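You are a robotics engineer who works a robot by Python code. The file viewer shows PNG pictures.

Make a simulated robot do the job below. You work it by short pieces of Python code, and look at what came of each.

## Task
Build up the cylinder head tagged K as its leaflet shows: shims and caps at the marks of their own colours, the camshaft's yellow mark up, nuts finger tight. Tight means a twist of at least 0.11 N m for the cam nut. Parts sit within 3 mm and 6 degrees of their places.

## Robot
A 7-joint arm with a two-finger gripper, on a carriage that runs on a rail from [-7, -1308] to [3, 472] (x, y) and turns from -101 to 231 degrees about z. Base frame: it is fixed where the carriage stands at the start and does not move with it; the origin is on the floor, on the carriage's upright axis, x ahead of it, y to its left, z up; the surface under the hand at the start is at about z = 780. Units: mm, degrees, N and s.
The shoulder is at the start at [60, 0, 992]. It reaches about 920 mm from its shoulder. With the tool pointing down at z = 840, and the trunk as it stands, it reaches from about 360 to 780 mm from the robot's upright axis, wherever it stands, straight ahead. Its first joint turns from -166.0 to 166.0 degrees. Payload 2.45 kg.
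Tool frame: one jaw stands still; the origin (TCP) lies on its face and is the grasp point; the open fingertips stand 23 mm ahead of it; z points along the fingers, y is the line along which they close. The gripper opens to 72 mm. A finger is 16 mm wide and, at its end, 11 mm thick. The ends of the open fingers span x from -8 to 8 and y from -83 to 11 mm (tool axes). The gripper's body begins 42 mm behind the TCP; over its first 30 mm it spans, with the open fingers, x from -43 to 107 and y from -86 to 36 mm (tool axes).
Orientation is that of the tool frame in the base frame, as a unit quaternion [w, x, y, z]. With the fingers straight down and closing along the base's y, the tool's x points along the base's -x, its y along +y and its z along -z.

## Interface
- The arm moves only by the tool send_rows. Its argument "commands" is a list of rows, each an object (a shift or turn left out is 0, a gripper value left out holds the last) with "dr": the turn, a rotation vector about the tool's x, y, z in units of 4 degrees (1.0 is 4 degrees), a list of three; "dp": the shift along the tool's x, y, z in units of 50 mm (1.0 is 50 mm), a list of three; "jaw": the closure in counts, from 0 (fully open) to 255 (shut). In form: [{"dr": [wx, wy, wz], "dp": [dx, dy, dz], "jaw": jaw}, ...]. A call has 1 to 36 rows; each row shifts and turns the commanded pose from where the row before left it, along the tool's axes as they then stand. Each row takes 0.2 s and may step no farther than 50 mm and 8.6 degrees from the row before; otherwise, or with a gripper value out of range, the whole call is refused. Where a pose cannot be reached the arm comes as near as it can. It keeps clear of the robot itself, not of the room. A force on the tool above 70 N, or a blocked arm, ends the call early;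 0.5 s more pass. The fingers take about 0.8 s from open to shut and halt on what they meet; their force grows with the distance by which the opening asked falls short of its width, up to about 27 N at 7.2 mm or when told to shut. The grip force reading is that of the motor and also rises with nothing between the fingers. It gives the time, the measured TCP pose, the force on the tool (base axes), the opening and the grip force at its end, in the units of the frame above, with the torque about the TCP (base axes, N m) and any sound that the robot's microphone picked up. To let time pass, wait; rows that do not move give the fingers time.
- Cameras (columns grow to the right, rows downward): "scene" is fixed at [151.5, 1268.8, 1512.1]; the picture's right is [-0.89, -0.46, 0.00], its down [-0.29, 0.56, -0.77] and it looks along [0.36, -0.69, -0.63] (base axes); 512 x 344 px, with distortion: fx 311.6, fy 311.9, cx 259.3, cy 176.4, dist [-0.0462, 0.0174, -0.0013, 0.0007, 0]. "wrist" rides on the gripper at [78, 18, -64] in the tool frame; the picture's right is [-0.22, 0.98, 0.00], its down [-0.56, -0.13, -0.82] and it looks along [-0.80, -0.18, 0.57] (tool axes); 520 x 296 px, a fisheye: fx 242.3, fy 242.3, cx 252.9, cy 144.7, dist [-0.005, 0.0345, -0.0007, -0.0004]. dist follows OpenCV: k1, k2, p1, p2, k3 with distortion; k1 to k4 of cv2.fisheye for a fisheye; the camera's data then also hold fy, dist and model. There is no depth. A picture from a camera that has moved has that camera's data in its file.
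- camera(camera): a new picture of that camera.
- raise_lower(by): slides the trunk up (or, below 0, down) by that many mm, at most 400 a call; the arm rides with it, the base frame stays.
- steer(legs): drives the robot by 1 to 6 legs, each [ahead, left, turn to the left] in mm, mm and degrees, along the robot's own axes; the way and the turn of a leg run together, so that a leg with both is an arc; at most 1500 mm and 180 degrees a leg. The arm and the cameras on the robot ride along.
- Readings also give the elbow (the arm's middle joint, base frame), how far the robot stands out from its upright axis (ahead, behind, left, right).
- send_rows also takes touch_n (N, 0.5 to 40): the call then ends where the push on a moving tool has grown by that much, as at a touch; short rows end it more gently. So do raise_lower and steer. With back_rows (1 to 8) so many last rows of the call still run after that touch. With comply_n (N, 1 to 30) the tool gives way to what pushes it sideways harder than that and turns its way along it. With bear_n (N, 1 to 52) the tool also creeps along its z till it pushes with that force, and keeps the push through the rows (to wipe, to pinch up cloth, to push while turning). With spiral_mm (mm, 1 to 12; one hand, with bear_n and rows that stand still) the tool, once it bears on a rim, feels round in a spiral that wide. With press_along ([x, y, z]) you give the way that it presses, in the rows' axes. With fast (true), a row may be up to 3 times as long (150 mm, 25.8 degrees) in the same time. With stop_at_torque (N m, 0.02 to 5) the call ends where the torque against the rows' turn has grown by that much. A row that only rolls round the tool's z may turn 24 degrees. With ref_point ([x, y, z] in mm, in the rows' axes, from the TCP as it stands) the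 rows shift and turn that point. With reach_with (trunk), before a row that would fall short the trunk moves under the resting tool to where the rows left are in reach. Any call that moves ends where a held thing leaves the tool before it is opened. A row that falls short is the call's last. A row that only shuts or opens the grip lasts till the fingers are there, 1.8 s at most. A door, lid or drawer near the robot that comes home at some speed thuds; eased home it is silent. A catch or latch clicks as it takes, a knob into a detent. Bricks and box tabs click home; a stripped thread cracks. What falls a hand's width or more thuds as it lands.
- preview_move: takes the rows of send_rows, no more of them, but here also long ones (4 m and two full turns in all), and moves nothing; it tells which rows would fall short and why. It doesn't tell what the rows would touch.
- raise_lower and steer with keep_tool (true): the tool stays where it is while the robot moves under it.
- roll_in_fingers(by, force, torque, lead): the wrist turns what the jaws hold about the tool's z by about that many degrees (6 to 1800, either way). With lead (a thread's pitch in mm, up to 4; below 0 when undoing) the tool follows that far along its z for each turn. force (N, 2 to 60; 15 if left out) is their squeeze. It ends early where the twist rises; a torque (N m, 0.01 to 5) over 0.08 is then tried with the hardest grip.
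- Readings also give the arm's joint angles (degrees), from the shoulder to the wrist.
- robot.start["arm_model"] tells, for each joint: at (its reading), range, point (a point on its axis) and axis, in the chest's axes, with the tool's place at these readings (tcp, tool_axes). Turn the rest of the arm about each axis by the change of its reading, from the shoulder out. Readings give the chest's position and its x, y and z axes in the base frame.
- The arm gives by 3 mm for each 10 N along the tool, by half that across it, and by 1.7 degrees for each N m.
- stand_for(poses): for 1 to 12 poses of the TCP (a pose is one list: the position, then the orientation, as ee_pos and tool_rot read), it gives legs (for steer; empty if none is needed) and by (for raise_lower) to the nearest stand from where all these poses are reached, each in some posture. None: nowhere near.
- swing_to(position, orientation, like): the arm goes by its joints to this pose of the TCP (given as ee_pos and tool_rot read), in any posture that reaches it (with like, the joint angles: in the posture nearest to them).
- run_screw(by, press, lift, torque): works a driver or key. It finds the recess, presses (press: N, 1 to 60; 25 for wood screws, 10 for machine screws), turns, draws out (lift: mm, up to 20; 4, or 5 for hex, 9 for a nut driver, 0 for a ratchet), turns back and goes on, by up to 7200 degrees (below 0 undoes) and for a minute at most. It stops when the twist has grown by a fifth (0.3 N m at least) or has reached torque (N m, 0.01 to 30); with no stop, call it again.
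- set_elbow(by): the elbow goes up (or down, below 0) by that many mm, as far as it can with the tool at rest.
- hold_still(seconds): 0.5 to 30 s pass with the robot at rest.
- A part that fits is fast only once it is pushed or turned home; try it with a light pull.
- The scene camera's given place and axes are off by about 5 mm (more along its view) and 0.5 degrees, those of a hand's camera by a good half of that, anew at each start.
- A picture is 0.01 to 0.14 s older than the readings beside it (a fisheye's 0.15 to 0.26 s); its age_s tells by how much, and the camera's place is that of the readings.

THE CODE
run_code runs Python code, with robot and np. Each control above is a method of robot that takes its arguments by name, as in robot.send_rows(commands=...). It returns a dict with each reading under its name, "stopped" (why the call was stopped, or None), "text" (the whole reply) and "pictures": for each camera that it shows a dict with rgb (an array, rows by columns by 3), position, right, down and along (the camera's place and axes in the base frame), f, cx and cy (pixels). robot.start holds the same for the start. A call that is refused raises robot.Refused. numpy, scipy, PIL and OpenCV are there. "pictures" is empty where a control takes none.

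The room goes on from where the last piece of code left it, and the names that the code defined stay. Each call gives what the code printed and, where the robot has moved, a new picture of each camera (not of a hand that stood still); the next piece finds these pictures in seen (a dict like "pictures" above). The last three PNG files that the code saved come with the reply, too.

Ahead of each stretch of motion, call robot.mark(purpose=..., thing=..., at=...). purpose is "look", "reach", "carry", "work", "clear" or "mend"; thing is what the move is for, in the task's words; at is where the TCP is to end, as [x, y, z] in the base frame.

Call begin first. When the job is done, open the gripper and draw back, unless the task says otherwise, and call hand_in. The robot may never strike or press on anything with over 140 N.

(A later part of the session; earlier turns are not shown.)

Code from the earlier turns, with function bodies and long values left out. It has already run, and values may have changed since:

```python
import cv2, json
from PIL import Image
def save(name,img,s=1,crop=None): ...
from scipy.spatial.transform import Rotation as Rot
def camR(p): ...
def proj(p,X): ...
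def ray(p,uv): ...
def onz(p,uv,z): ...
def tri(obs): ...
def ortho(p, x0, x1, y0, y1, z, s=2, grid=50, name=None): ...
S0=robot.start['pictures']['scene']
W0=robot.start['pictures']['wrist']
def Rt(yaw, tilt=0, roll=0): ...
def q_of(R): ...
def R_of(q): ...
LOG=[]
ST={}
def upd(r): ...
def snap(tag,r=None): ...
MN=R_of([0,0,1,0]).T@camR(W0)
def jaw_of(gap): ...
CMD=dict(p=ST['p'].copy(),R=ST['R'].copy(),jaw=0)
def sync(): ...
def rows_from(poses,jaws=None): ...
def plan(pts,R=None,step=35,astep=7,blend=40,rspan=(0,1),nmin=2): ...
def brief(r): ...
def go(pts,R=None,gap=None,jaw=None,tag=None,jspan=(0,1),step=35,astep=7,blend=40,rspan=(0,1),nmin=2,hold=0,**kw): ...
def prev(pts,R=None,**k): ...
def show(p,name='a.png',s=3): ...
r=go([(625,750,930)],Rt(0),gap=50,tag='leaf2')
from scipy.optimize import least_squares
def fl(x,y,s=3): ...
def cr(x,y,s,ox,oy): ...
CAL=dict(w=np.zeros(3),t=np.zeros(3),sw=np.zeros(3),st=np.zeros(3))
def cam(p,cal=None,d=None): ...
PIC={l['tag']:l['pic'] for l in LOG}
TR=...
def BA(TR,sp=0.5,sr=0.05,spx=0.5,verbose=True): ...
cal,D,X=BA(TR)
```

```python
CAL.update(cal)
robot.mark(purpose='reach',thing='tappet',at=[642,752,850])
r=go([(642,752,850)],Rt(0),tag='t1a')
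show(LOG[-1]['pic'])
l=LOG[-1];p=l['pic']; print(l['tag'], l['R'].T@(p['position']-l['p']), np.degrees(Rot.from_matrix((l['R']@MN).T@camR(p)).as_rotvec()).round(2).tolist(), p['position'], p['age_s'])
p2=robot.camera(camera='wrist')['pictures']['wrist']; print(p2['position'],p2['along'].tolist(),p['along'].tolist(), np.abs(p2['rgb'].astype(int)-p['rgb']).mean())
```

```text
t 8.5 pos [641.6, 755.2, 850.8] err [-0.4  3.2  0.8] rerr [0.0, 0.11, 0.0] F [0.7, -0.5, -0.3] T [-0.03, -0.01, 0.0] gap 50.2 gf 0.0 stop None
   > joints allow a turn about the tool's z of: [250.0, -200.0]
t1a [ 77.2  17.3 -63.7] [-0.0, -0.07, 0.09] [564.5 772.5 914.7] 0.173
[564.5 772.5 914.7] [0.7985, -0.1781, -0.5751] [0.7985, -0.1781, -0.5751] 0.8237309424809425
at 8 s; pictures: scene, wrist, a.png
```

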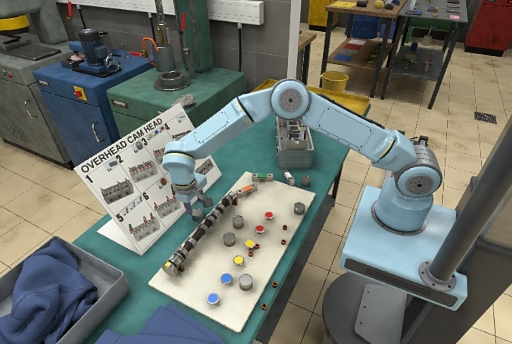

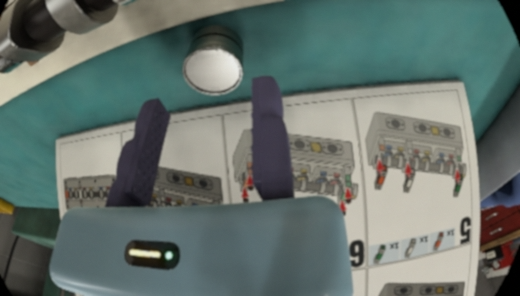

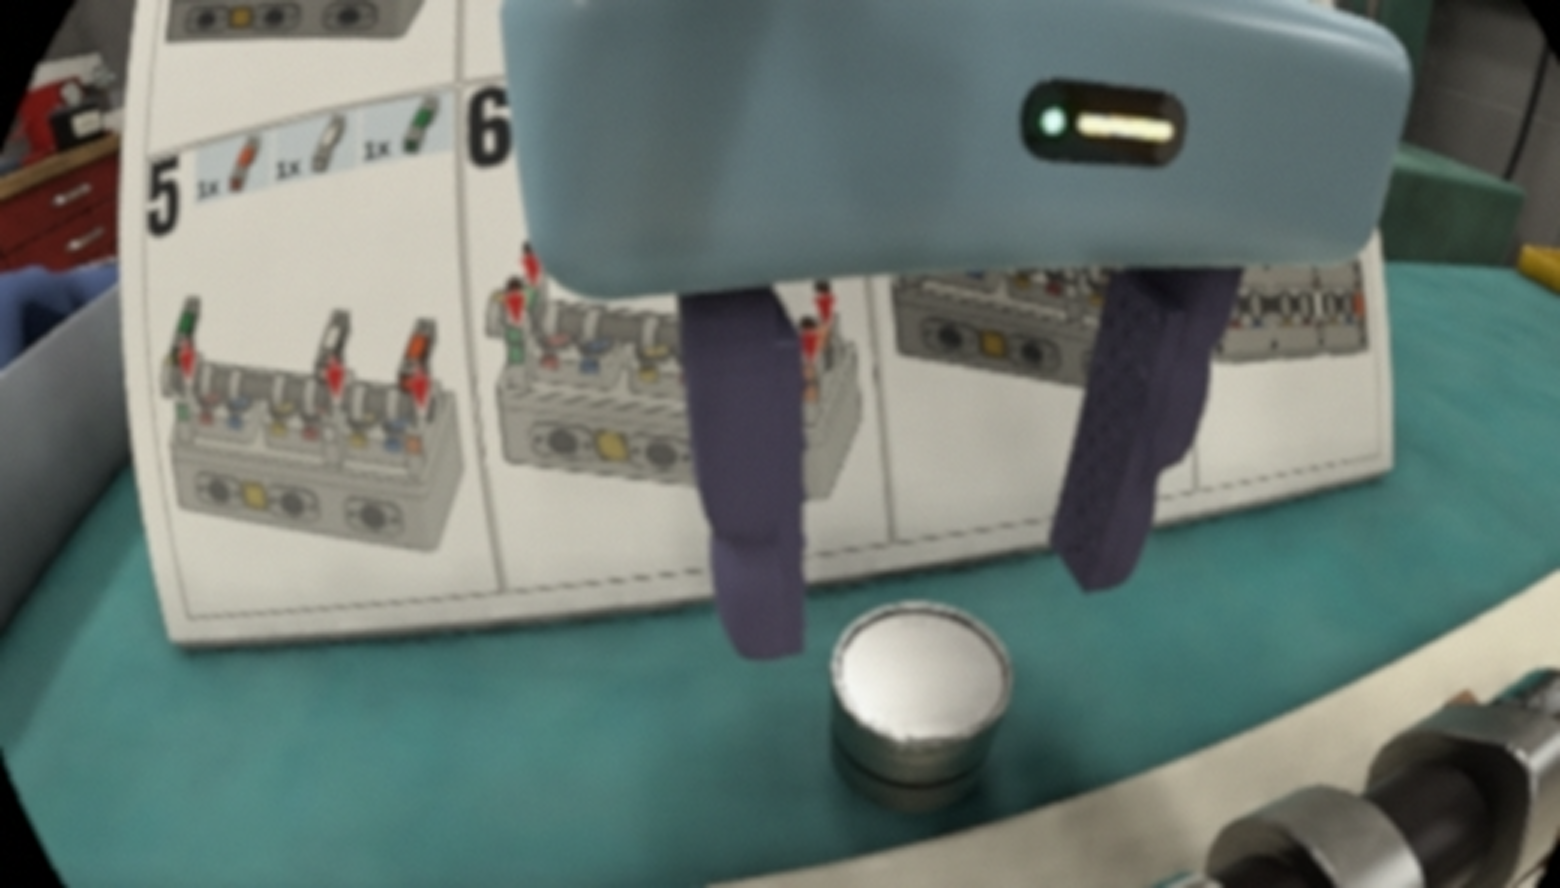

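```python
PIC={l['tag']:l['pic'] for l in LOG}; PIC['S0']=S0
DD={}
def C(tag): return cam(PIC[tag],None,DD.get(tag))
def gmask(gap=None):
    m=np.zeros((296,520),np.uint8)
    cv2.fillPoly(m,[np.array([[45,296],[45,240],[60,203],[72,203],[80,165],[112,102],[168,92],[174,110],[160,198],[248,195],[247,73],[280,72],[297,160],[298,193],[345,194],[357,230],[358,296]])],1)
    yy,xx=np.mgrid[:296,:520]; m[np.hypot(xx-253,yy-145)>262]=1
    m[:2]=1;m[-2:]=1;m[:,:2]=1;m[:,-2:]=1
    return m
GM=gmask()
def patch(tag,X,e1,e2,half,n=31,p=None):
    p=p or C(tag); g=np.linspace(-half,half,n)
    P=X+g[None,:,None]*e1+g[:,None,None]*e2
    uv=proj(p,P).astype(np.float32)
    H,W=p['rgb'].shape[:2]
    if uv[...,0].min()<1 or uv[...,1].min()<1 or uv[...,0].max()>W-2 or uv[...,1].max()>H-2: return None
    if p['model']=='fisheye' and GM[uv[...,1].round().astype(int),uv[...,0].round().astype(int)].any(): return None
    gray=cv2.cvtColor(p['rgb'],cv2.COLOR_RGB2GRAY).astype(np.float32)
    return cv2.remap(gray,uv[...,0],uv[...,1],cv2.INTER_CUBIC)
def match(ref,tags,X,e1,e2,half=12,srch=6,thr=0.85):
    res=half/15; m=int(srch/res)
    T=patch(ref,X,e1,e2,half)
    if T is None: return None
    out={ref:tuple(proj(C(ref),X))}
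    dref=np.linalg.norm(X-C(ref)['position'])/PIC[ref]['f']
    for k in tags:
        if k==ref: continue
        B=patch(k,X,e1,e2,half+m*res,31+2*m)
        if B is None: continue
        dk=np.linalg.norm(X-C(k)['position'])/PIC[k]['f']
        sg=0.9*np.sqrt(abs(dk**2-dref**2))/res+1e-3
        T2,B2=(cv2.GaussianBlur(T,(0,0),sg),B) if dk>dref else (T,cv2.GaussianBlur(B,(0,0),sg))
        c=cv2.matchTemplate(B2,T2,cv2.TM_CCOEFF_NORMED); i,j=np.unravel_index(c.argmax(),c.shape)
        if c[i,j]<thr or i in(0,2*m) or j in(0,2*m): continue
        di=0.5*(c[i-1,j]-c[i+1,j])/(c[i-1,j]-2*c[i,j]+c[i+1,j]); dj=0.5*(c[i,j-1]-c[i,j+1])/(c[i,j-1]-2*c[i,j]+c[i,j+1])
        out[k]=tuple(proj(C(k),X+(j+dj-m)*res*e1+(i+di-m)*res*e2))
    return out if len(out)>1 else None
def plane_tracks(ref,tags,O,e1,e2,a,b,half=12,srch=6,N=60,q=0.05,mind=14):
    p=C(ref); g1=np.arange(a[0],a[1],1.);g2=np.arange(b[0],b[1],1.)
    P=O+g1[None,:,None]*e1+g2[:,None,None]*e2; uv=proj(p,P).astype(np.float32)
    im=cv2.remap(cv2.cvtColor(p['rgb'],cv2.COLOR_RGB2GRAY),uv[...,0],uv[...,1],cv2.INTER_CUBIC)
    ok=cv2.remap((1-GM) if p['model']=='fisheye' else np.ones(p['rgb'].shape[:2],np.uint8),uv[...,0],uv[...,1],cv2.INTER_NEAREST)
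    ok=cv2.erode(ok,np.ones((2*half+3,2*half+3),np.uint8))
    pts=cv2.goodFeaturesToTrack(im,N,q,mind,mask=ok,blockSize=9)
    out=[]
    if pts is None: return out
    for x,y in pts[:,0]:
        t=match(ref,tags,P[int(y),int(x)],e1,e2,half,srch)
        if t: out.append(t)
    return out
DD.update(D)
LO=X[0]; e1=X[1]-X[0]; e1[2]=0; e1/=np.linalg.norm(e1); e2=(X[2]+X[3])/2-(X[0]+X[1])/2; e2-=e1*(e1@e2); e2/=np.linalg.norm(e2)
tg=['drive','leaf1','leaf2','t1a']
TL=plane_tracks('leaf2',tg,LO,e1,e2,(12,410),(8,280),N=50)+plane_tracks('leaf1',tg,LO,e1,e2,(12,410),(130,285),N=25)
print(len(TL))
TR[3].pop('leaf1',None)
TR[0]['t1a']=fl(172,645); TR[1]['t1a']=fl(1393,469)
cal,D,X2=BA(TR+TL,sp=1.5,sr=0.15,spx=0.25)
```

```text
63
w [1.11, -0.79, 1.91] +- [0.44, 0.51, 1.02]
t [24.32, -4.16, -14.08] +- [24.59, 3.69, 11.72]
sw [-1.18, -0.84, -2.68] +- [0.43, 0.51, 1.02]
st [-49.59, 34.13, 29.52] +- [27.14, 14.04, 13.92]
drive 73 rms 1.04 [-28.45, -4.43, 14.24, 0.5, -0.49, 0.1]
leaf1 64 rms 2.06 [-18.31, -0.13, 13.65, 0.14, -0.24, -0.25]
leaf2 51 rms 0.10 [-12.85, -0.18, 2.72, -0.09, 0.1, -0.05]
start 6 rms 0.96 [-38.1, -16.07, 14.97, -0.17, -0.18, -0.24]
t1a 22 rms 0.12 [-10.89, -2.54, -3.07, -0.28, 0.16, -0.14]
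S0 10 rms 0.34
at 8 s; pictures: none, as the robot has not moved
```

```python
from scipy.sparse import lil_matrix
def BA(TR,sp=0.8,sr=0.08,spx=0.3,verbose=True,extra=None):
    tags=sorted({k for t in TR for k in t if k!='S0'})
    X0=np.array([tri([(C(k),uv) for k,uv in t.items()])[0] for t in TR])
    idx={k:[i for i,t in enumerate(TR) if k in t] for k in tags+['S0']}
    UV={k:np.array([TR[i][k] for i in idx[k]]).reshape(-1,2) for k in idx}
    nc=12+6*len(tags)
    def un(x):
        cal=dict(w=x[0:3],t=x[3:6],sw=x[6:9],st=x[9:12]); return cal,x[12:nc].reshape(-1,6),x[nc:].reshape(-1,3)
    def rs(x):
        cal,D,X=un(x)
        return [(proj(cam(PIC[k],cal,D[j] if k!='S0' else None),X[idx[k]])-UV[k]) if len(idx[k]) else np.zeros((0,2)) for j,k in enumerate(tags+['S0'])]
    pw=1/np.r_[[.4]*3,[2.5]*3,[.5]*3,[6]*3,np.tile([sp]*3+[sr]*3,len(tags))]
    x=np.r_[CAL['w'],CAL['t'],CAL['sw'],CAL['st'],np.concatenate([DD.get(k,np.zeros(6)) for k in tags]),X0.ravel()]
    pid=np.concatenate([np.repeat(idx[k],2) for k in tags+['S0']]).astype(int)
    vid=np.concatenate([[j]*(2*len(idx[k])) for j,k in enumerate(tags+['S0'])]).astype(int)
    F=lambda x:np.concatenate([r.ravel() for r in rs(x)])
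    for it in range(25):
        r0=F(x); J=np.zeros((len(r0),len(x))); ar=np.arange(len(r0))
        for j in range(12):
            y=x.copy();y[j]+=1e-4;J[:,j]=(F(y)-r0)/1e-4
        for j in range(6):
            y=x.copy();y[12+j:nc:6]+=1e-4;dd=(F(y)-r0)/1e-4;m=vid<len(tags);J[ar[m],12+6*vid[m]+j]=dd[m]
        for j in range(3):
            y=x.copy();y[nc+j::3]+=1e-4;J[ar,nc+3*pid+j]=(F(y)-r0)/1e-4
        e=np.repeat(np.linalg.norm(r0.reshape(-1,2),axis=1),2)
        c=max(2*spx,4*0.7**it); w=1/(1+(e/c)**2)/spx**2
        w=np.where(vid==len(tags),w*0.4,w)
        H=J.T@(J*w[:,None]); g=J.T@(w*r0)
        H[np.arange(nc),np.arange(nc)]+=pw**2; g[:nc]+=pw**2*x[:nc]
        H+=1e-6*np.eye(len(x))
        dx=-np.linalg.solve(H,g); x=x+dx
        if it>8 and np.abs(dx[:nc]).max()<2e-3: break
    cal,D,X=un(x); sd=np.sqrt(np.diag(np.linalg.inv(H)))
    R=rs(x)
    if verbose:
        for i,k in enumerate(['w','t','sw','st']): print(k,cal[k].round(2).tolist(),'+-',sd[3*i:3*i+3].round(2).tolist())
        for j,(k,o) in enumerate(zip(tags+['S0'],R)):
            e=np.linalg.norm(o,axis=1)
            if len(e): print(k,len(o),'med %.2f'%np.median(e),'n>1:',(e>1).sum(), D[j].round(2).tolist() if k!='S0' else '')
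    global BARES; BARES={k:(UV[k],o) for k,o in zip(tags+['S0'],R)}
    return cal,dict(zip(tags,D)),X
cal,D,X2=BA(TR+TL,sp=1.2,sr=0.12,spx=0.25)
ims=[]
for k in ['drive','leaf1','leaf2','t1a']:
    im=cv2.resize(PIC[k]['rgb'],None,fx=1.5,fy=1.5)
    for uv,o in zip(*BARES[k]):
        a=(uv*1.5).astype(int);b=(uv*1.5+o*20).astype(int);cv2.circle(im,tuple(map(int,a)),2,(255,0,0),-1);cv2.line(im,tuple(map(int,a)),tuple(map(int,b)),(0,0,255),1)
    ims.append(im)
Image.fromarray(np.vstack([np.hstack(ims[:2]),np.hstack(ims[2:])])).save('a.png')
```

```text
w [-0.11, -0.25, -0.03] +- [0.15, 0.23, 0.16]
t [-0.21, 1.38, -0.56] +- [2.4, 2.35, 2.38]
sw [-0.27, -0.23, -0.8] +- [0.18, 0.27, 0.18]
st [-1.32, -8.24, -3.27] +- [4.39, 3.53, 4.11]
drive 73 med 0.09 n>1: 1 [1.4, -0.12, -0.5, 0.06, -0.03, -0.11]
leaf1 64 med 0.06 n>1: 0 [0.0, 1.11, -0.02, 0.06, 0.04, 0.07]
leaf2 51 med 0.05 n>1: 0 [-0.22, 0.21, 0.39, 0.01, 0.03, 0.07]
start 6 med 0.15 n>1: 0 [-0.34, -0.75, 0.27, -0.07, -0.01, 0.01]
t1a 22 med 0.08 n>1: 0 [-0.79, -0.12, -0.02, -0.05, -0.05, -0.03]
S0 10 med 0.38 n>1: 0
at 8 s; pictures: a.png
```

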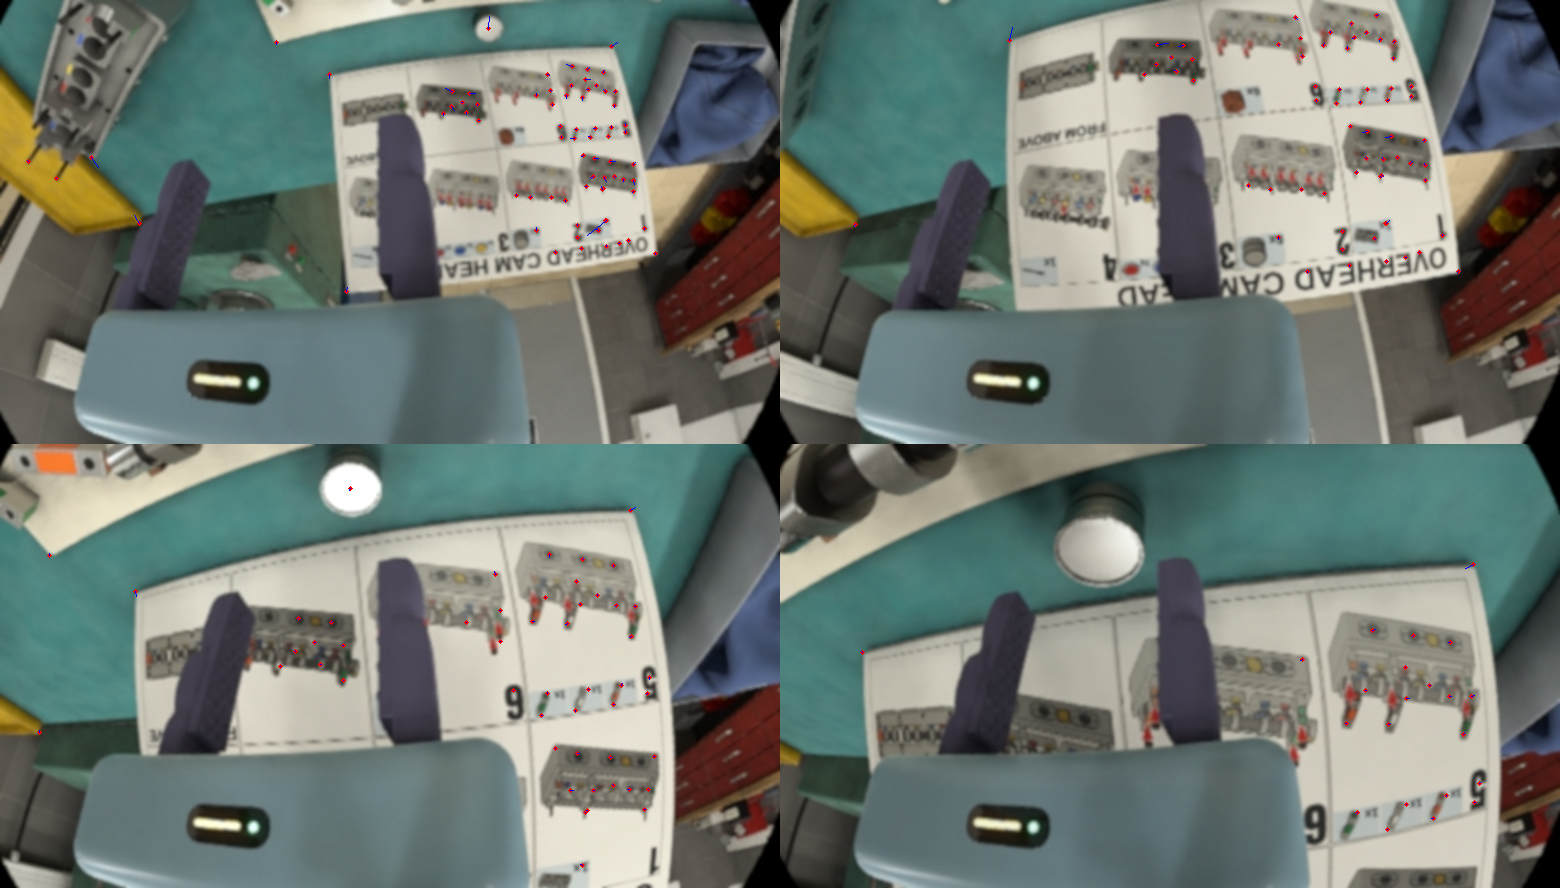

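```python
CN=np.array([78.2,17.7,-63.7])
def fuse(l):
    p=dict(l['pic']); Rc=camR(p); U,_,Vt=np.linalg.svd(Rc); Rc=U@Vt@MN.T
    U,_,Vt=np.linalg.svd(Rc); Rc=U@Vt
    R=Rot.from_matrix([Rc,l['R']]).mean().as_matrix()
    tcp=0.8*l['p']+0.2*(p['position']-R@CN)
    p['position']=tcp+R@CN; p['right'],p['down'],p['along']=(R@MN).T; p['tcp']=tcp; p['Rtool']=R
    return p
U,_,Vt=np.linalg.svd(MN); MN=U@Vt
PIC={l['tag']:fuse(l) for l in LOG}; PIC['S0']=S0
def snap(tag,n=3):
    ps=[robot.camera(camera='wrist')['pictures']['wrist'] for i in range(n)]
    p=dict(ps[-1]); p['rgb']=np.mean([q['rgb'] for q in ps],0).round().astype(np.uint8)
    LOG.append(dict(tag=tag,pic=p,p=ST['p'].copy(),R=ST['R'].copy(),cmd=CMD['p'].copy(),gap=ST['r']['finger_gap'])); PIC[tag]=fuse(LOG[-1]); return PIC[tag]
DD={}
cal,D,X2=BA(TR+TL,sp=0.4,sr=0.05,spx=0.2); CAL.update(cal); DD.update(D)
def circ(c,r,n=72,a0=0,a1=360,ax=None):
    a=np.radians(np.linspace(a0,a1,n)); 
    u,v=(np.array([1,0,0.]),np.array([0,1,0.])) if ax is None else ax
    return np.asarray(c,float)+r*(np.cos(a)[:,None]*u+np.sin(a)[:,None]*v)
def zoom(tag,ctr,half=50,s=8,curves=(),pts=(),p=None,gam=1):
    # upright zoom round a 3D point or pixel, with overlays
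    p=p or C(tag); uv=proj(p,ctr) if len(ctr)==3 else np.array(ctr,float)
    hx,hy=(half,half) if np.isscalar(half) else half
    sg=-1 if p['model']=='fisheye' else 1
    gx=uv[0]+sg*(np.arange(2*hx*s)-hx*s)/s; gy=uv[1]+sg*(np.arange(2*hy*s)-hy*s)/s
    mx,my=np.meshgrid(gx,gy); im=cv2.remap(p['rgb'],mx.astype(np.float32),my.astype(np.float32),cv2.INTER_CUBIC)
    if gam!=1: im=(255*(im/255.)**gam).astype(np.uint8)
    T=lambda Q:(sg*(proj(p,Q)-uv)*s+[hx*s,hy*s])
    cols=[(255,0,255),(0,255,255),(255,255,0),(0,255,0),(255,128,0)]
    for i,cv in enumerate(curves):
        for q in T(np.asarray(cv,float).reshape(-1,3)): 
            if np.abs(q).max()<1e4: cv2.circle(im,(int(round(q[0])),int(round(q[1]))),1,cols[i%5],-1)
    for q in pts:
        q=T(np.asarray(q,float)); cv2.drawMarker(im,(int(round(q[0])),int(round(q[1]))),(255,0,0),cv2.MARKER_CROSS,9,1)
    ZM[tag]=(uv,hx,hy,s,sg)
    return im
ZM={}
def unz(tag,x,y):
    uv,hx,hy,s,sg=ZM[tag]; return tuple(uv+sg*(np.array([x,y])-[hx*s,hy*s])/s)
def out(name,*ims):
    h=max(i.shape[0] for i in ims); Image.fromarray(np.hstack([np.pad(i,((0,h-i.shape[0]),(0,0),(0,0))) for i in ims])).save(name)
def seg(a,b,n=15): return np.linspace(np.array(a,float),np.array(b,float),n)
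def edges(p,P,Nn,srch=2.5,sign=0,chan=None,ming=4):
    # look for an edge along 3D directions Nn from points P; returns pixels, strength
    t=np.arange(-srch,srch+1e-6,0.1); Q=P[:,None]+t[None,:,None]*Nn[:,None]; uv=proj(p,Q).astype(np.float32)
    img=p['rgb'].astype(np.float32)
    if chan is not None: img=img@np.array(chan,np.float32)
    elif sign: img=img.mean(2)
    v=cv2.remap(img,uv[...,0],uv[...,1],cv2.INTER_CUBIC)
    from scipy.ndimage import gaussian_filter1d
    g=gaussian_filter1d(v,2.5,axis=1,order=1,mode='nearest')*10
    g=np.linalg.norm(g,axis=2)/1.7 if g.ndim==3 else (g*sign if sign else np.abs(g))
    j=g.argmax(1); ar=np.arange(len(P)); ok=(j>1)&(j<len(t)-2)&(g[ar,j]>ming)
    H,W=img.shape[:2]; e=uv[ar,j]; ok&=(e[:,0]>1)&(e[:,0]<W-2)&(e[:,1]>1)&(e[:,1]<H-2)
    return e,ok,g[ar,j]
def rays(p,uv): return np.array([ray(p,x) for x in uv]).reshape(-1,3)
def fitcirc(views,c,r,fix=(),srch=2.5,sign=0,chan=None,it=3,ming=4,verbose=True):
    # views: list of (tag,a0,a1): arcs by base angle
    x=np.r_[c,r].astype(float); free=[i for i in range(4) if 'xyzr'[i] not in fix]
    for k in range(it):
        obs=[]
        for tag,a0,a1 in views:
            p=C(tag); n=max(6,int(abs(a1-a0)/5)); P=circ(x[:3],x[3],n,a0,a1); Nn=(P-x[:3])/x[3]
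            e,ok,g=edges(p,P,Nn,srch if k==0 else min(srch,1.5),sign,chan,ming); obs.append((p['position'],rays(p,e[ok]),np.linalg.norm(p['position']-x[:3])/p['f']))
        def f(y):
            z=x.copy();z[free]=y
            return np.concatenate([(np.linalg.norm((o+d*((z[2]-o[2])/d[:,2:3]))[:,:2]-z[:2],axis=1)-z[3])/sc for o,d,sc in obs])
        s=least_squares(f,x[free],loss='cauchy',f_scale=0.4); x[free]=s.x
    if verbose: print('circle',x.round(2).tolist(),'n',len(s.fun),'med px %.2f'%np.median(np.abs(s.fun)))
    return x
c0=tri([(C('leaf2'),fl(858,797)),(C('t1a'),fl(921,675))]); print(c0)
x=fitcirc([('leaf2',-110,110),('t1a',-110,110)],c0[0],17.5,sign=-1)
T1=x
def finger(tag):
    p=PIC[tag]; F=[seg((8,0,23),(-8,0,23)),seg((8,0,23),(8,0,-40),30),seg((8,0,23),(8,11,23))]
    g=[l for l in LOG if l['tag']==tag][-1].get('gap',50.2)
    F+=[seg((8,-g,23),(-8,-g,23)),seg((8,-g,23),(8,-g,-40),30),seg((-8,-g,23),(-8,-g,-40),30),seg((8,-g,23),(8,-g-11,23))]
    return p['tcp']+np.vstack(F)@p['Rtool'].T
out('a.png',zoom('t1a',(215,80),(90,70),8,[circ(x[:3],x[3]),circ(x[:3]-[0,0,26],x[3]),finger('t1a')]))
out('b.png',zoom('leaf2',x[:3],40,8,[circ(x[:3],x[3]),circ(x[:3]-[0,0,26],x[3])]))
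```

```text
w [-0.1, -0.3, -0.01] +- [0.07, 0.11, 0.09]
t [-0.22, 1.24, -0.53] +- [2.38, 2.34, 2.36]
sw [-0.27, -0.27, -0.81] +- [0.13, 0.25, 0.14]
st [-1.6, -8.13, -3.43] +- [4.19, 3.17, 3.77]
drive 73 med 0.08 n>1: 0 [0.58, -0.03, -0.14, 0.03, -0.01, -0.04]
leaf1 64 med 0.05 n>1: 0 [-0.31, 0.23, 0.07, 0.03, 0.01, 0.02]
leaf2 51 med 0.05 n>1: 0 [-0.2, 0.53, 0.07, -0.01, 0.01, 0.06]
start 6 med 0.15 n>1: 0 [-0.11, -0.19, -0.0, -0.03, 0.0, -0.01]
t1a 22 med 0.07 n>1: 0 [0.06, -0.5, 0.02, -0.02, -0.01, -0.04]
S0 10 med 0.33 n>1: 0 
(array([644.1, 731.5, 800.9]), [array([0.1, 0.1]), array([-0.2, -0.1])])
circle [642.12, 732.72, 803.41, 16.3] n 88 med px 0.30
at 8 s; pictures: a.png, b.png
```

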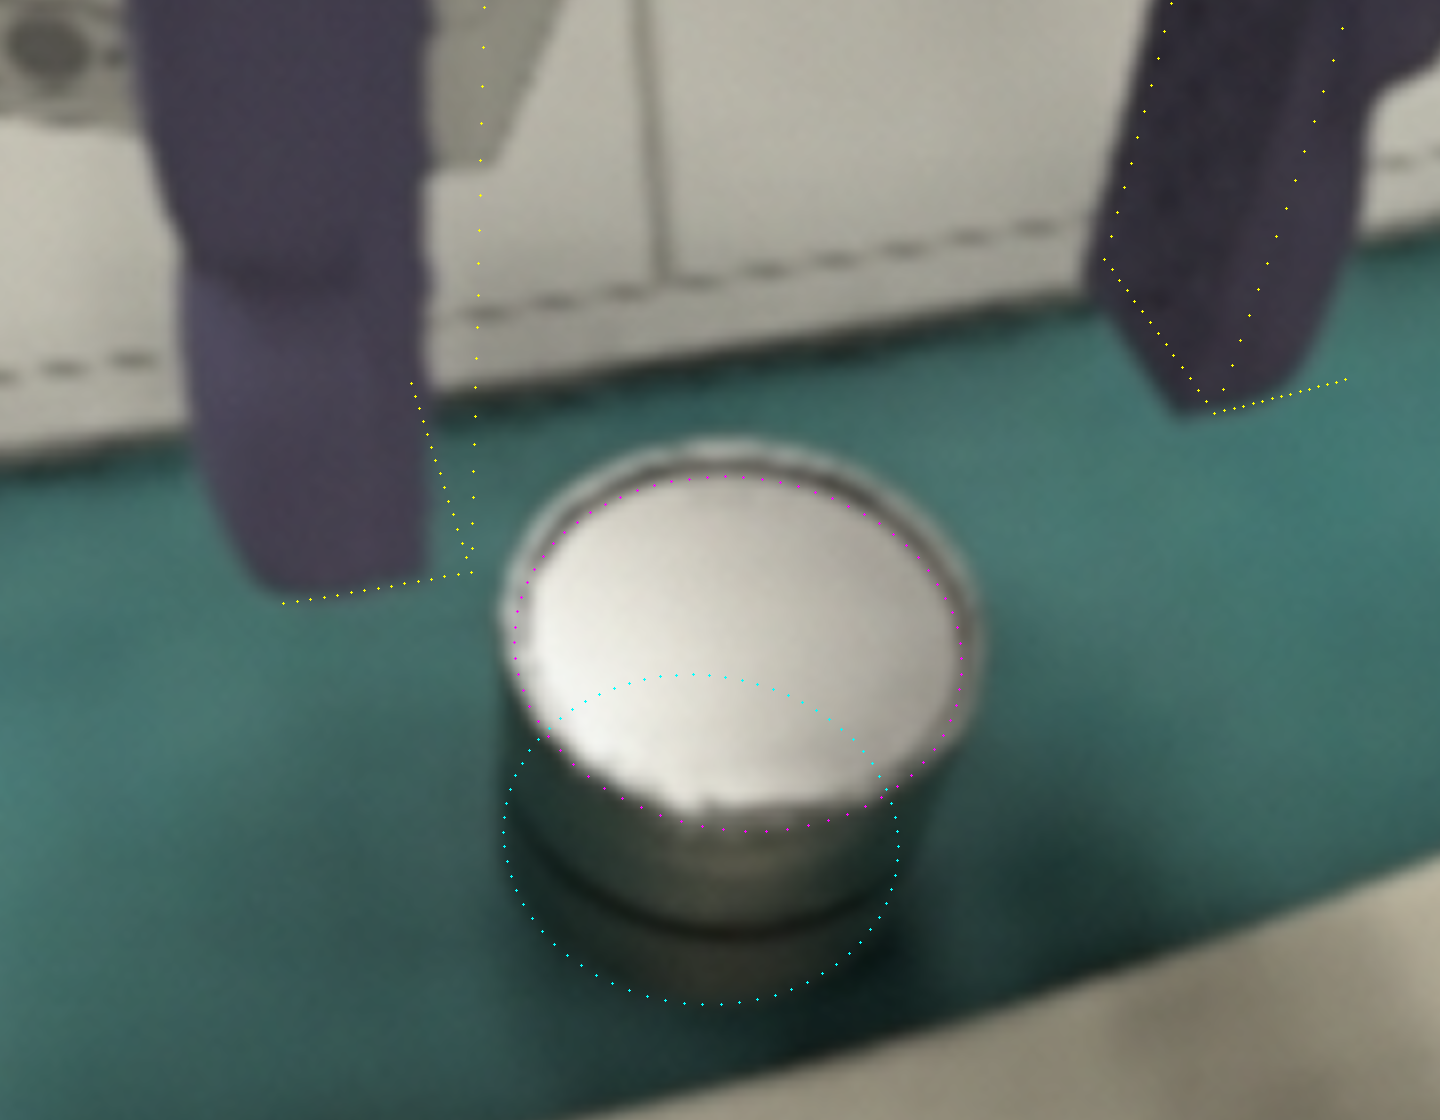

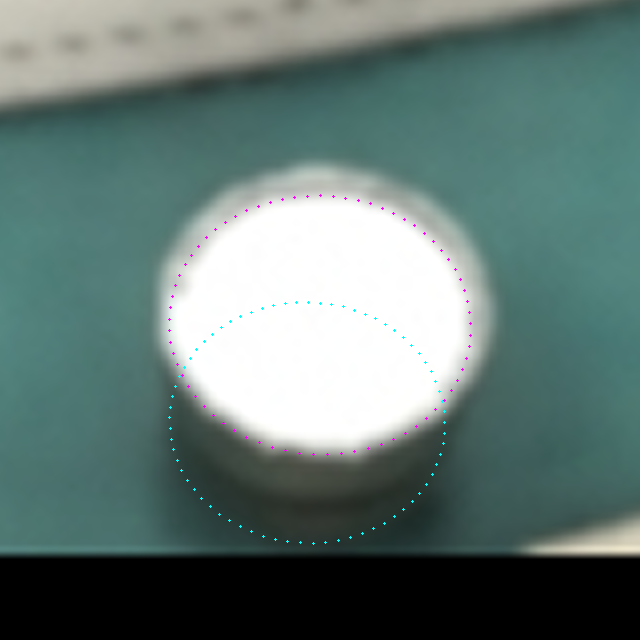

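```python
def toolcam(tag,cal=None):
    p=dict(PIC[tag]); p['position']=CN.copy(); p['right'],p['down'],p['along']=MN.T
    return cam(p,cal)
def fing_lines(g):
    L=[(seg((8,0,21),(8,0,-12),20),(0,-1,0)),(seg((8,2,23),(8,8,23),8),(0,0,1)),
       (seg((-8,-g,20),(-8,-g,-15),20),(0,1,0)),(seg((-6,-g,23),(6,-g,23),10),(0,0,1)),(seg((8,-g-2,23),(8,-g-6,23),5),(0,0,1))]
    return L
def fit_fingers(views,t0):
    t=np.array(t0,float)
    for it in range(3):
        obs=[]
        for tag,g in views:
            cal=dict(CAL); cal['t']=t; p=toolcam(tag,cal)
            for i,(P,n) in enumerate(fing_lines(g)):
                n=np.array(n,float); e,ok,gg=edges(p,P,np.tile(n,(len(P),1)),2.5 if it==0 else 1.5,0)
                if ok.sum()>2: obs.append((tag,i,P[ok],(P[-1]-P[0])/np.linalg.norm(P[-1]-P[0]),n,e[ok]))
        def f(y,split=False):
            o=[]
            for tag,i,P,d,n,e in obs:
                cal=dict(CAL); cal['t']=y; p=toolcam(tag,cal); a=proj(p,P); b=proj(p,P+d*0.5)-a; nn=np.c_[-b[:,1],b[:,0]]; nn/=np.linalg.norm(nn,axis=1)[:,None]
                nn*=np.sign(((proj(p,P+n*0.5)-a)*nn).sum(1))[:,None]
                o.append(((e-a)*nn).sum(1))
            return o if split else np.concatenate(o)
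        s=least_squares(f,t,loss='soft_l1',f_scale=0.5); t=s.x
    for (tag,i,*_),o in zip(obs,f(t,True)): print(tag,i,'%.2f'%np.median(o),end='; ')
    print(); return t
tt=fit_fingers([('t1a',50.2),('leaf2',50.2),('leaf1',71.6),('drive',71.6),('start',71.6)],[-0.2,-1.3,-0.5]); print(tt.round(2).tolist())
CAL['t']=tt
x=fitcirc([('leaf2',-90,90),('t1a',-90,90)],T1[:3]+[1,-3,1],17.5,srch=1.2,chan=[-1,0.5,0],sign=1)
out('a.png',zoom('t1a',(215,80),(90,70),8,[circ(x[:3],x[3]),circ(x[:3]-[0,0,26],x[3]),finger('t1a')]))
```

```text
t1a 0 -0.12; t1a 1 -0.15; t1a 2 -0.95; t1a 3 0.61; t1a 4 -0.36; leaf2 0 0.00; leaf2 1 -0.48; leaf2 2 -0.87; leaf2 3 0.33; leaf2 4 -0.48; leaf1 0 -0.22; leaf1 1 -0.55; leaf1 2 -0.06; leaf1 3 0.49; leaf1 4 -0.12; drive 0 0.00; drive 1 -0.48; drive 2 -0.35; drive 3 0.53; drive 4 -0.23; start 0 0.11; start 1 -0.21; start 2 -0.50; start 3 0.54; start 4 -0.34; 
[-0.37, -1.87, -0.62]
circle [643.87, 728.68, 804.44, 17.78] n 72 med px 0.17
at 8 s; pictures: a.png
```

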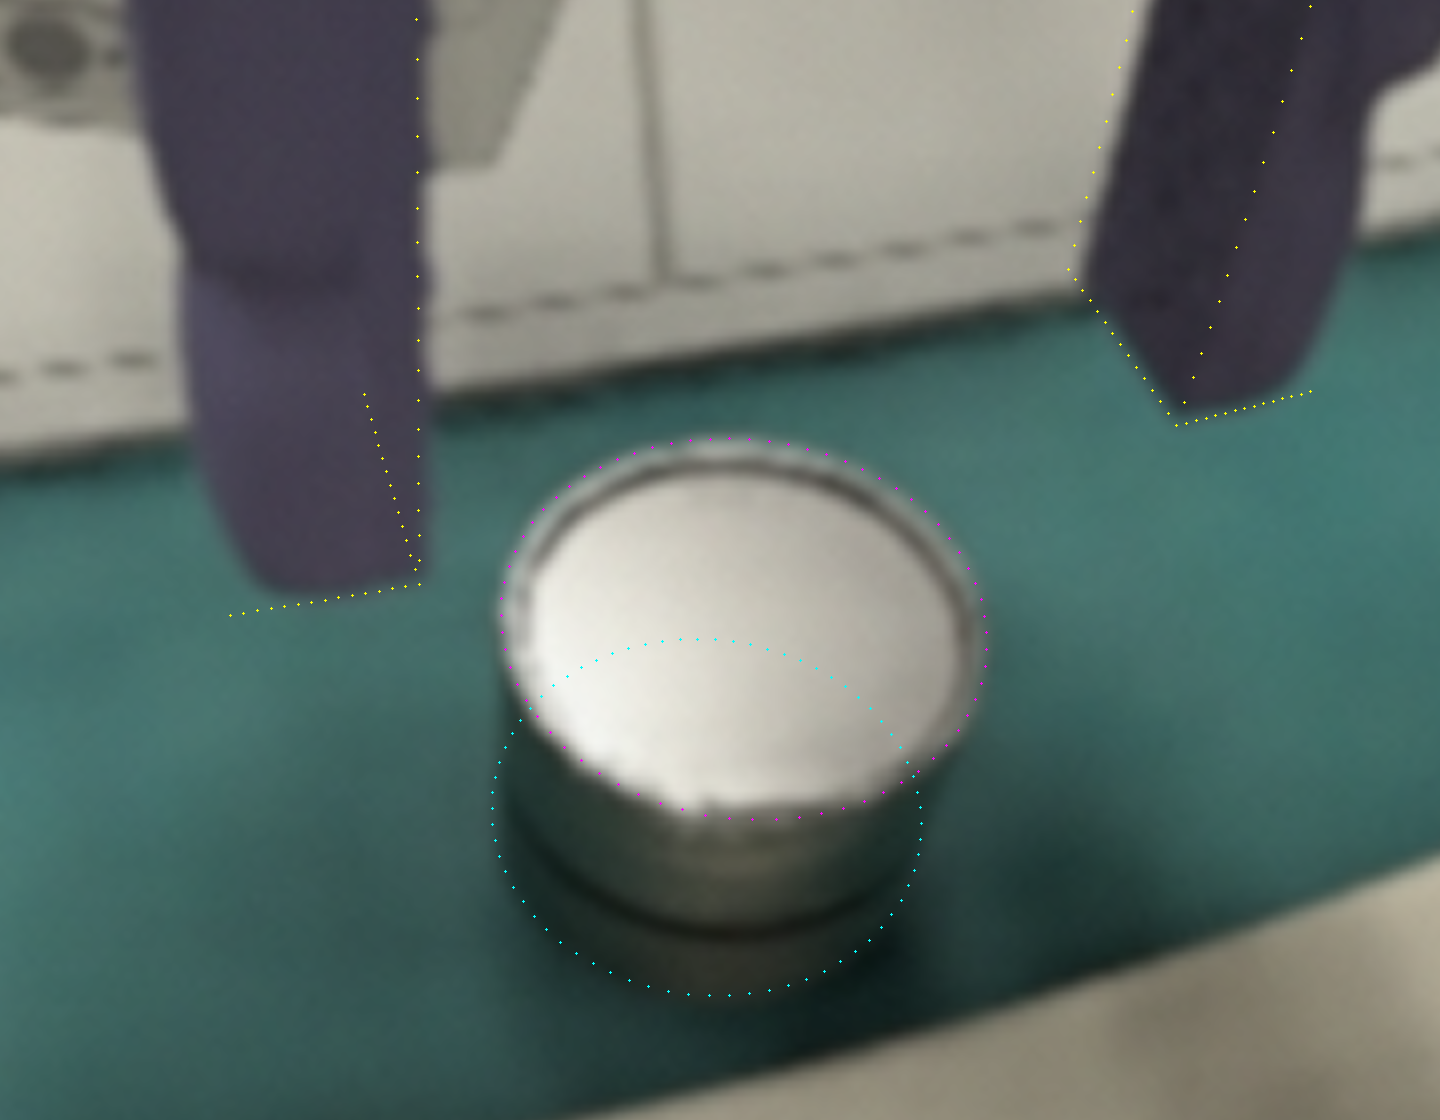

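```python
T1=x
robot.mark(purpose='reach',thing='tappet',at=[644,748,817.5])
r=go([(644,747,832),(644,747,817)],Rt(0),step=12,tag='t1b')
print(r['joint angles'])
out('a.png',zoom('t1b',(215,100),(90,70),6,[circ(x[:3],x[3]),circ(x[:3]-[0,0,26],x[3]),finger('t1b')]))
```

```text
t 9.9 pos [643.9, 748.9, 817.8] err [-0.1  1.9  0.8] rerr [0.0, 0.23, -0.11] F [-0.5, -0.1, -0.2] T [0.01, -0.01, 0.02] gap 50.2 gf 0.1 stop None
   > joints allow a turn about the tool's z of: [250.0, -200.0]
[-12.2, 61.5, 26.2, 69.4, -45.8, 65.0, 25.2]
at 10 s; pictures: scene, wrist, a.png
```

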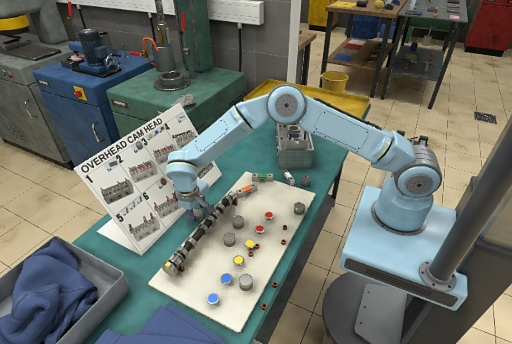

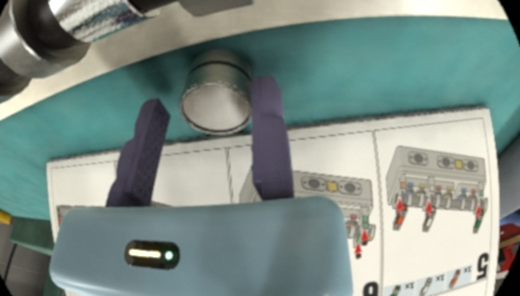

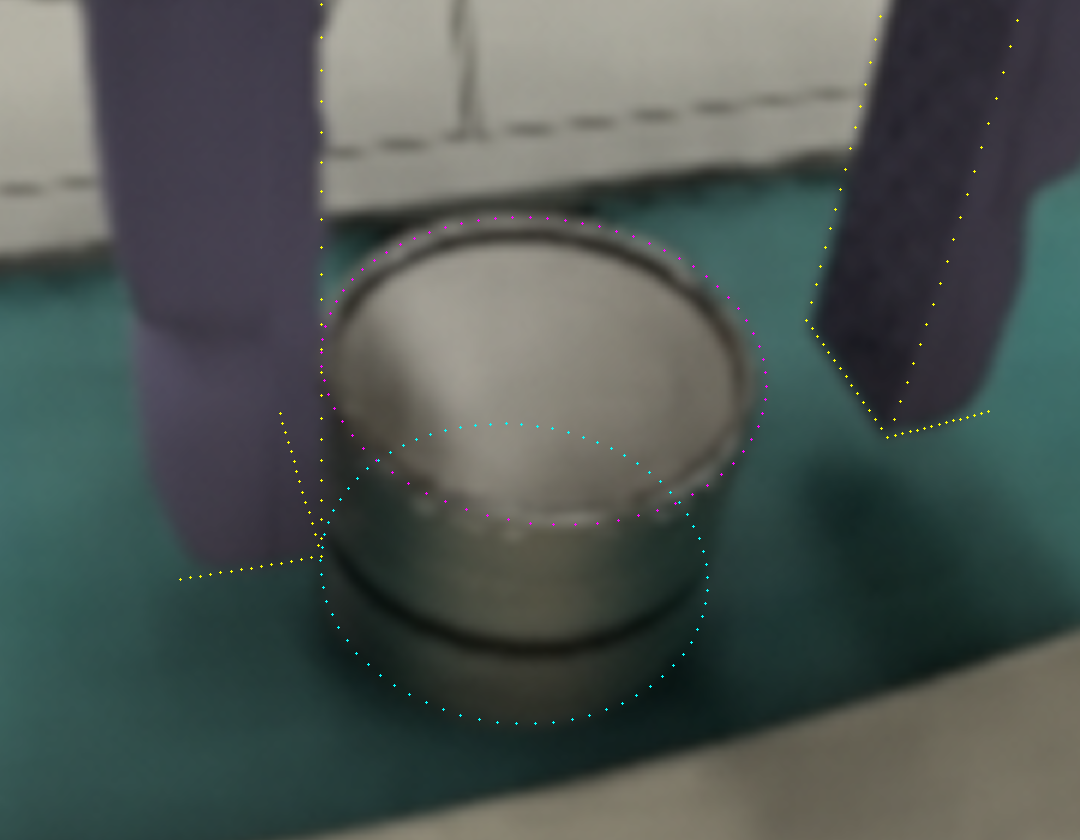

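```python
CMD['p']=CMD['p']+[0,1.8,0.5]
def grip(gap=None,jaw=None,tag=None):
    j=jaw_of(gap) if jaw is None else jaw; CMD['jaw']=j
    r=robot.send_rows(commands=[dict(jaw=j)]); upd(r); brief(r)
    if tag: snap(tag)
    return r
r=go([(644,747.3,817.5)],gap=41,nmin=1)
r=grip(gap=27,tag='t1c')
out('a.png',zoom('t1c',(215,100),(90,70),6,[circ(x[:3],x[3]),circ(x[:3]-[0,0,26],x[3]),finger('t1c')]))
prev([(640,740,900),(520,560,1060)],Rt(-60))
```

```text
t 10.6 pos [643.4, 745.9, 816.2] err [-0.6 -1.4 -1.3] rerr [0.0, 0.23, -0.11] F [-0.7, -0.3, 0.4] T [-0.03, -0.05, 0.02] gap 41.0 gf 0.2 stop None
   > joints allow a turn about the tool's z of: [250.0, -200.0]
t 11.7 pos [643.4, 745.7, 816.3] err [-0.6 -1.6 -1.2] rerr [-0.11, 0.23, -0.11] F [-0.3, -0.1, 0.3] T [0.03, -0.01, 0.01] gap 34.1 gf 26.1 stop None
   > mean force: [-0.04, -0.02, 0.04]
   > joints allow a turn about the tool's z of: [250.0, -200.0]
every row is in reach
at 12 s; pictures: scene, wrist, a.png
```

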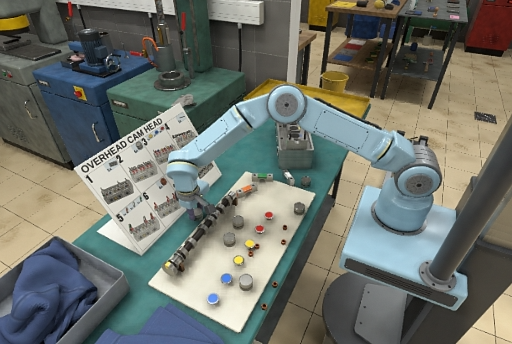

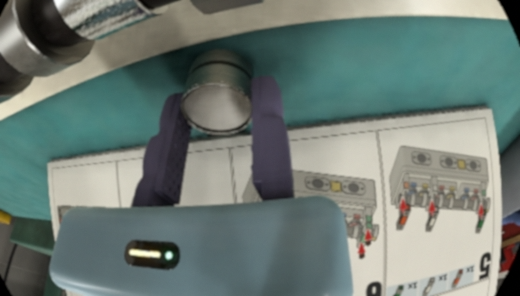

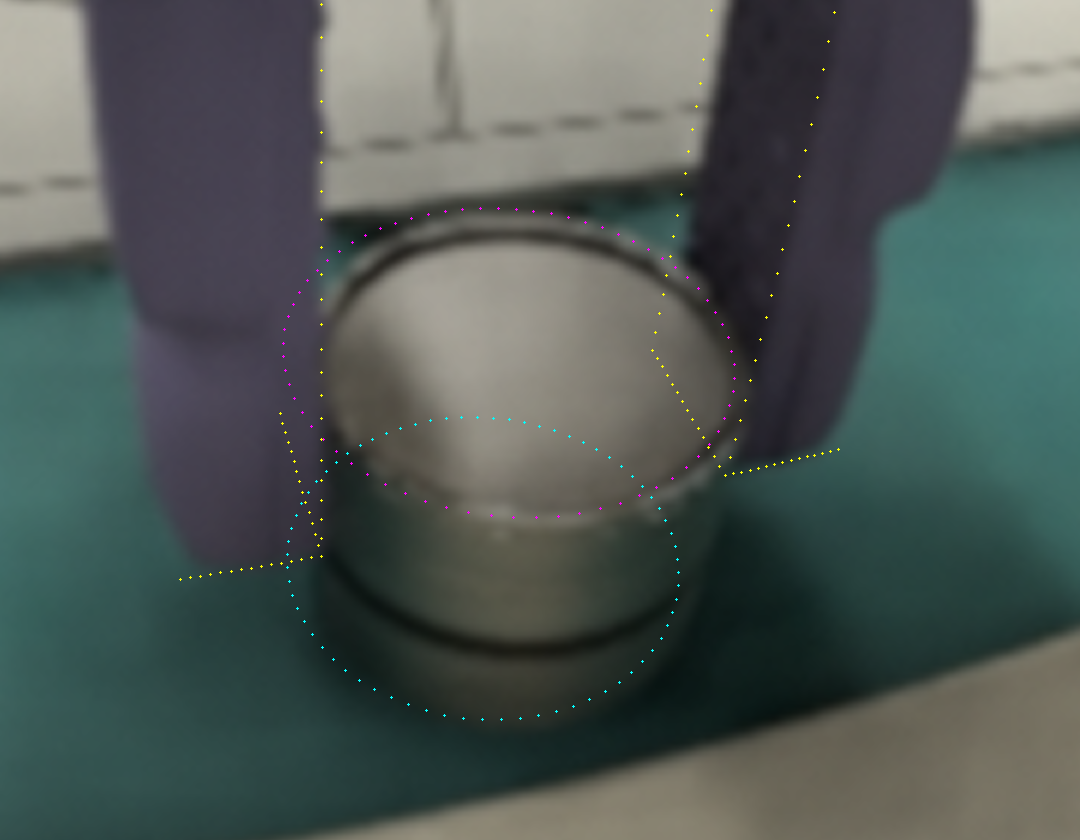

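```python
CMD['p']=CMD['p']-[0,0.5,0.4]
robot.mark(purpose='carry',thing='tappet',at=[520,600,960])
r=go([(640,745,900),(520,600,960)],Rt(-38),tag='c1',rspan=(0.2,1),blend=60)
show(PIC['c1'],'a.png')
robot.mark(purpose='carry',thing='tappet',at=[490,390,1005])
r=go([(490,390,1005)],Rt(-66),tag='c2')
show(PIC['c2'],'b.png')
```

```text
t 14.2 pos [521.1, 599.2, 960.0] err [ 1.1 -0.8  0. ] rerr [-0.07, 0.15, 0.08] F [-0.2, 0.3, 0.5] T [-0.01, 0.01, -0.01] gap 34.1 gf 26.3 stop None
   > joints allow a turn about the tool's z of: [250.0, -250.0]
t 16.7 pos [489.6, 390.2, 1006.1] err [-0.4  0.2  1.1] rerr [-0.12, -0.19, 0.34] F [-0.6, -0.8, -1.5] T [0.04, 0.02, 0.0] gap 34.1 gf 26.5 stop None
   > joints allow a turn about the tool's z of: [260.0, -250.0]
at 17 s; pictures: scene, wrist, a.png, b.png
```

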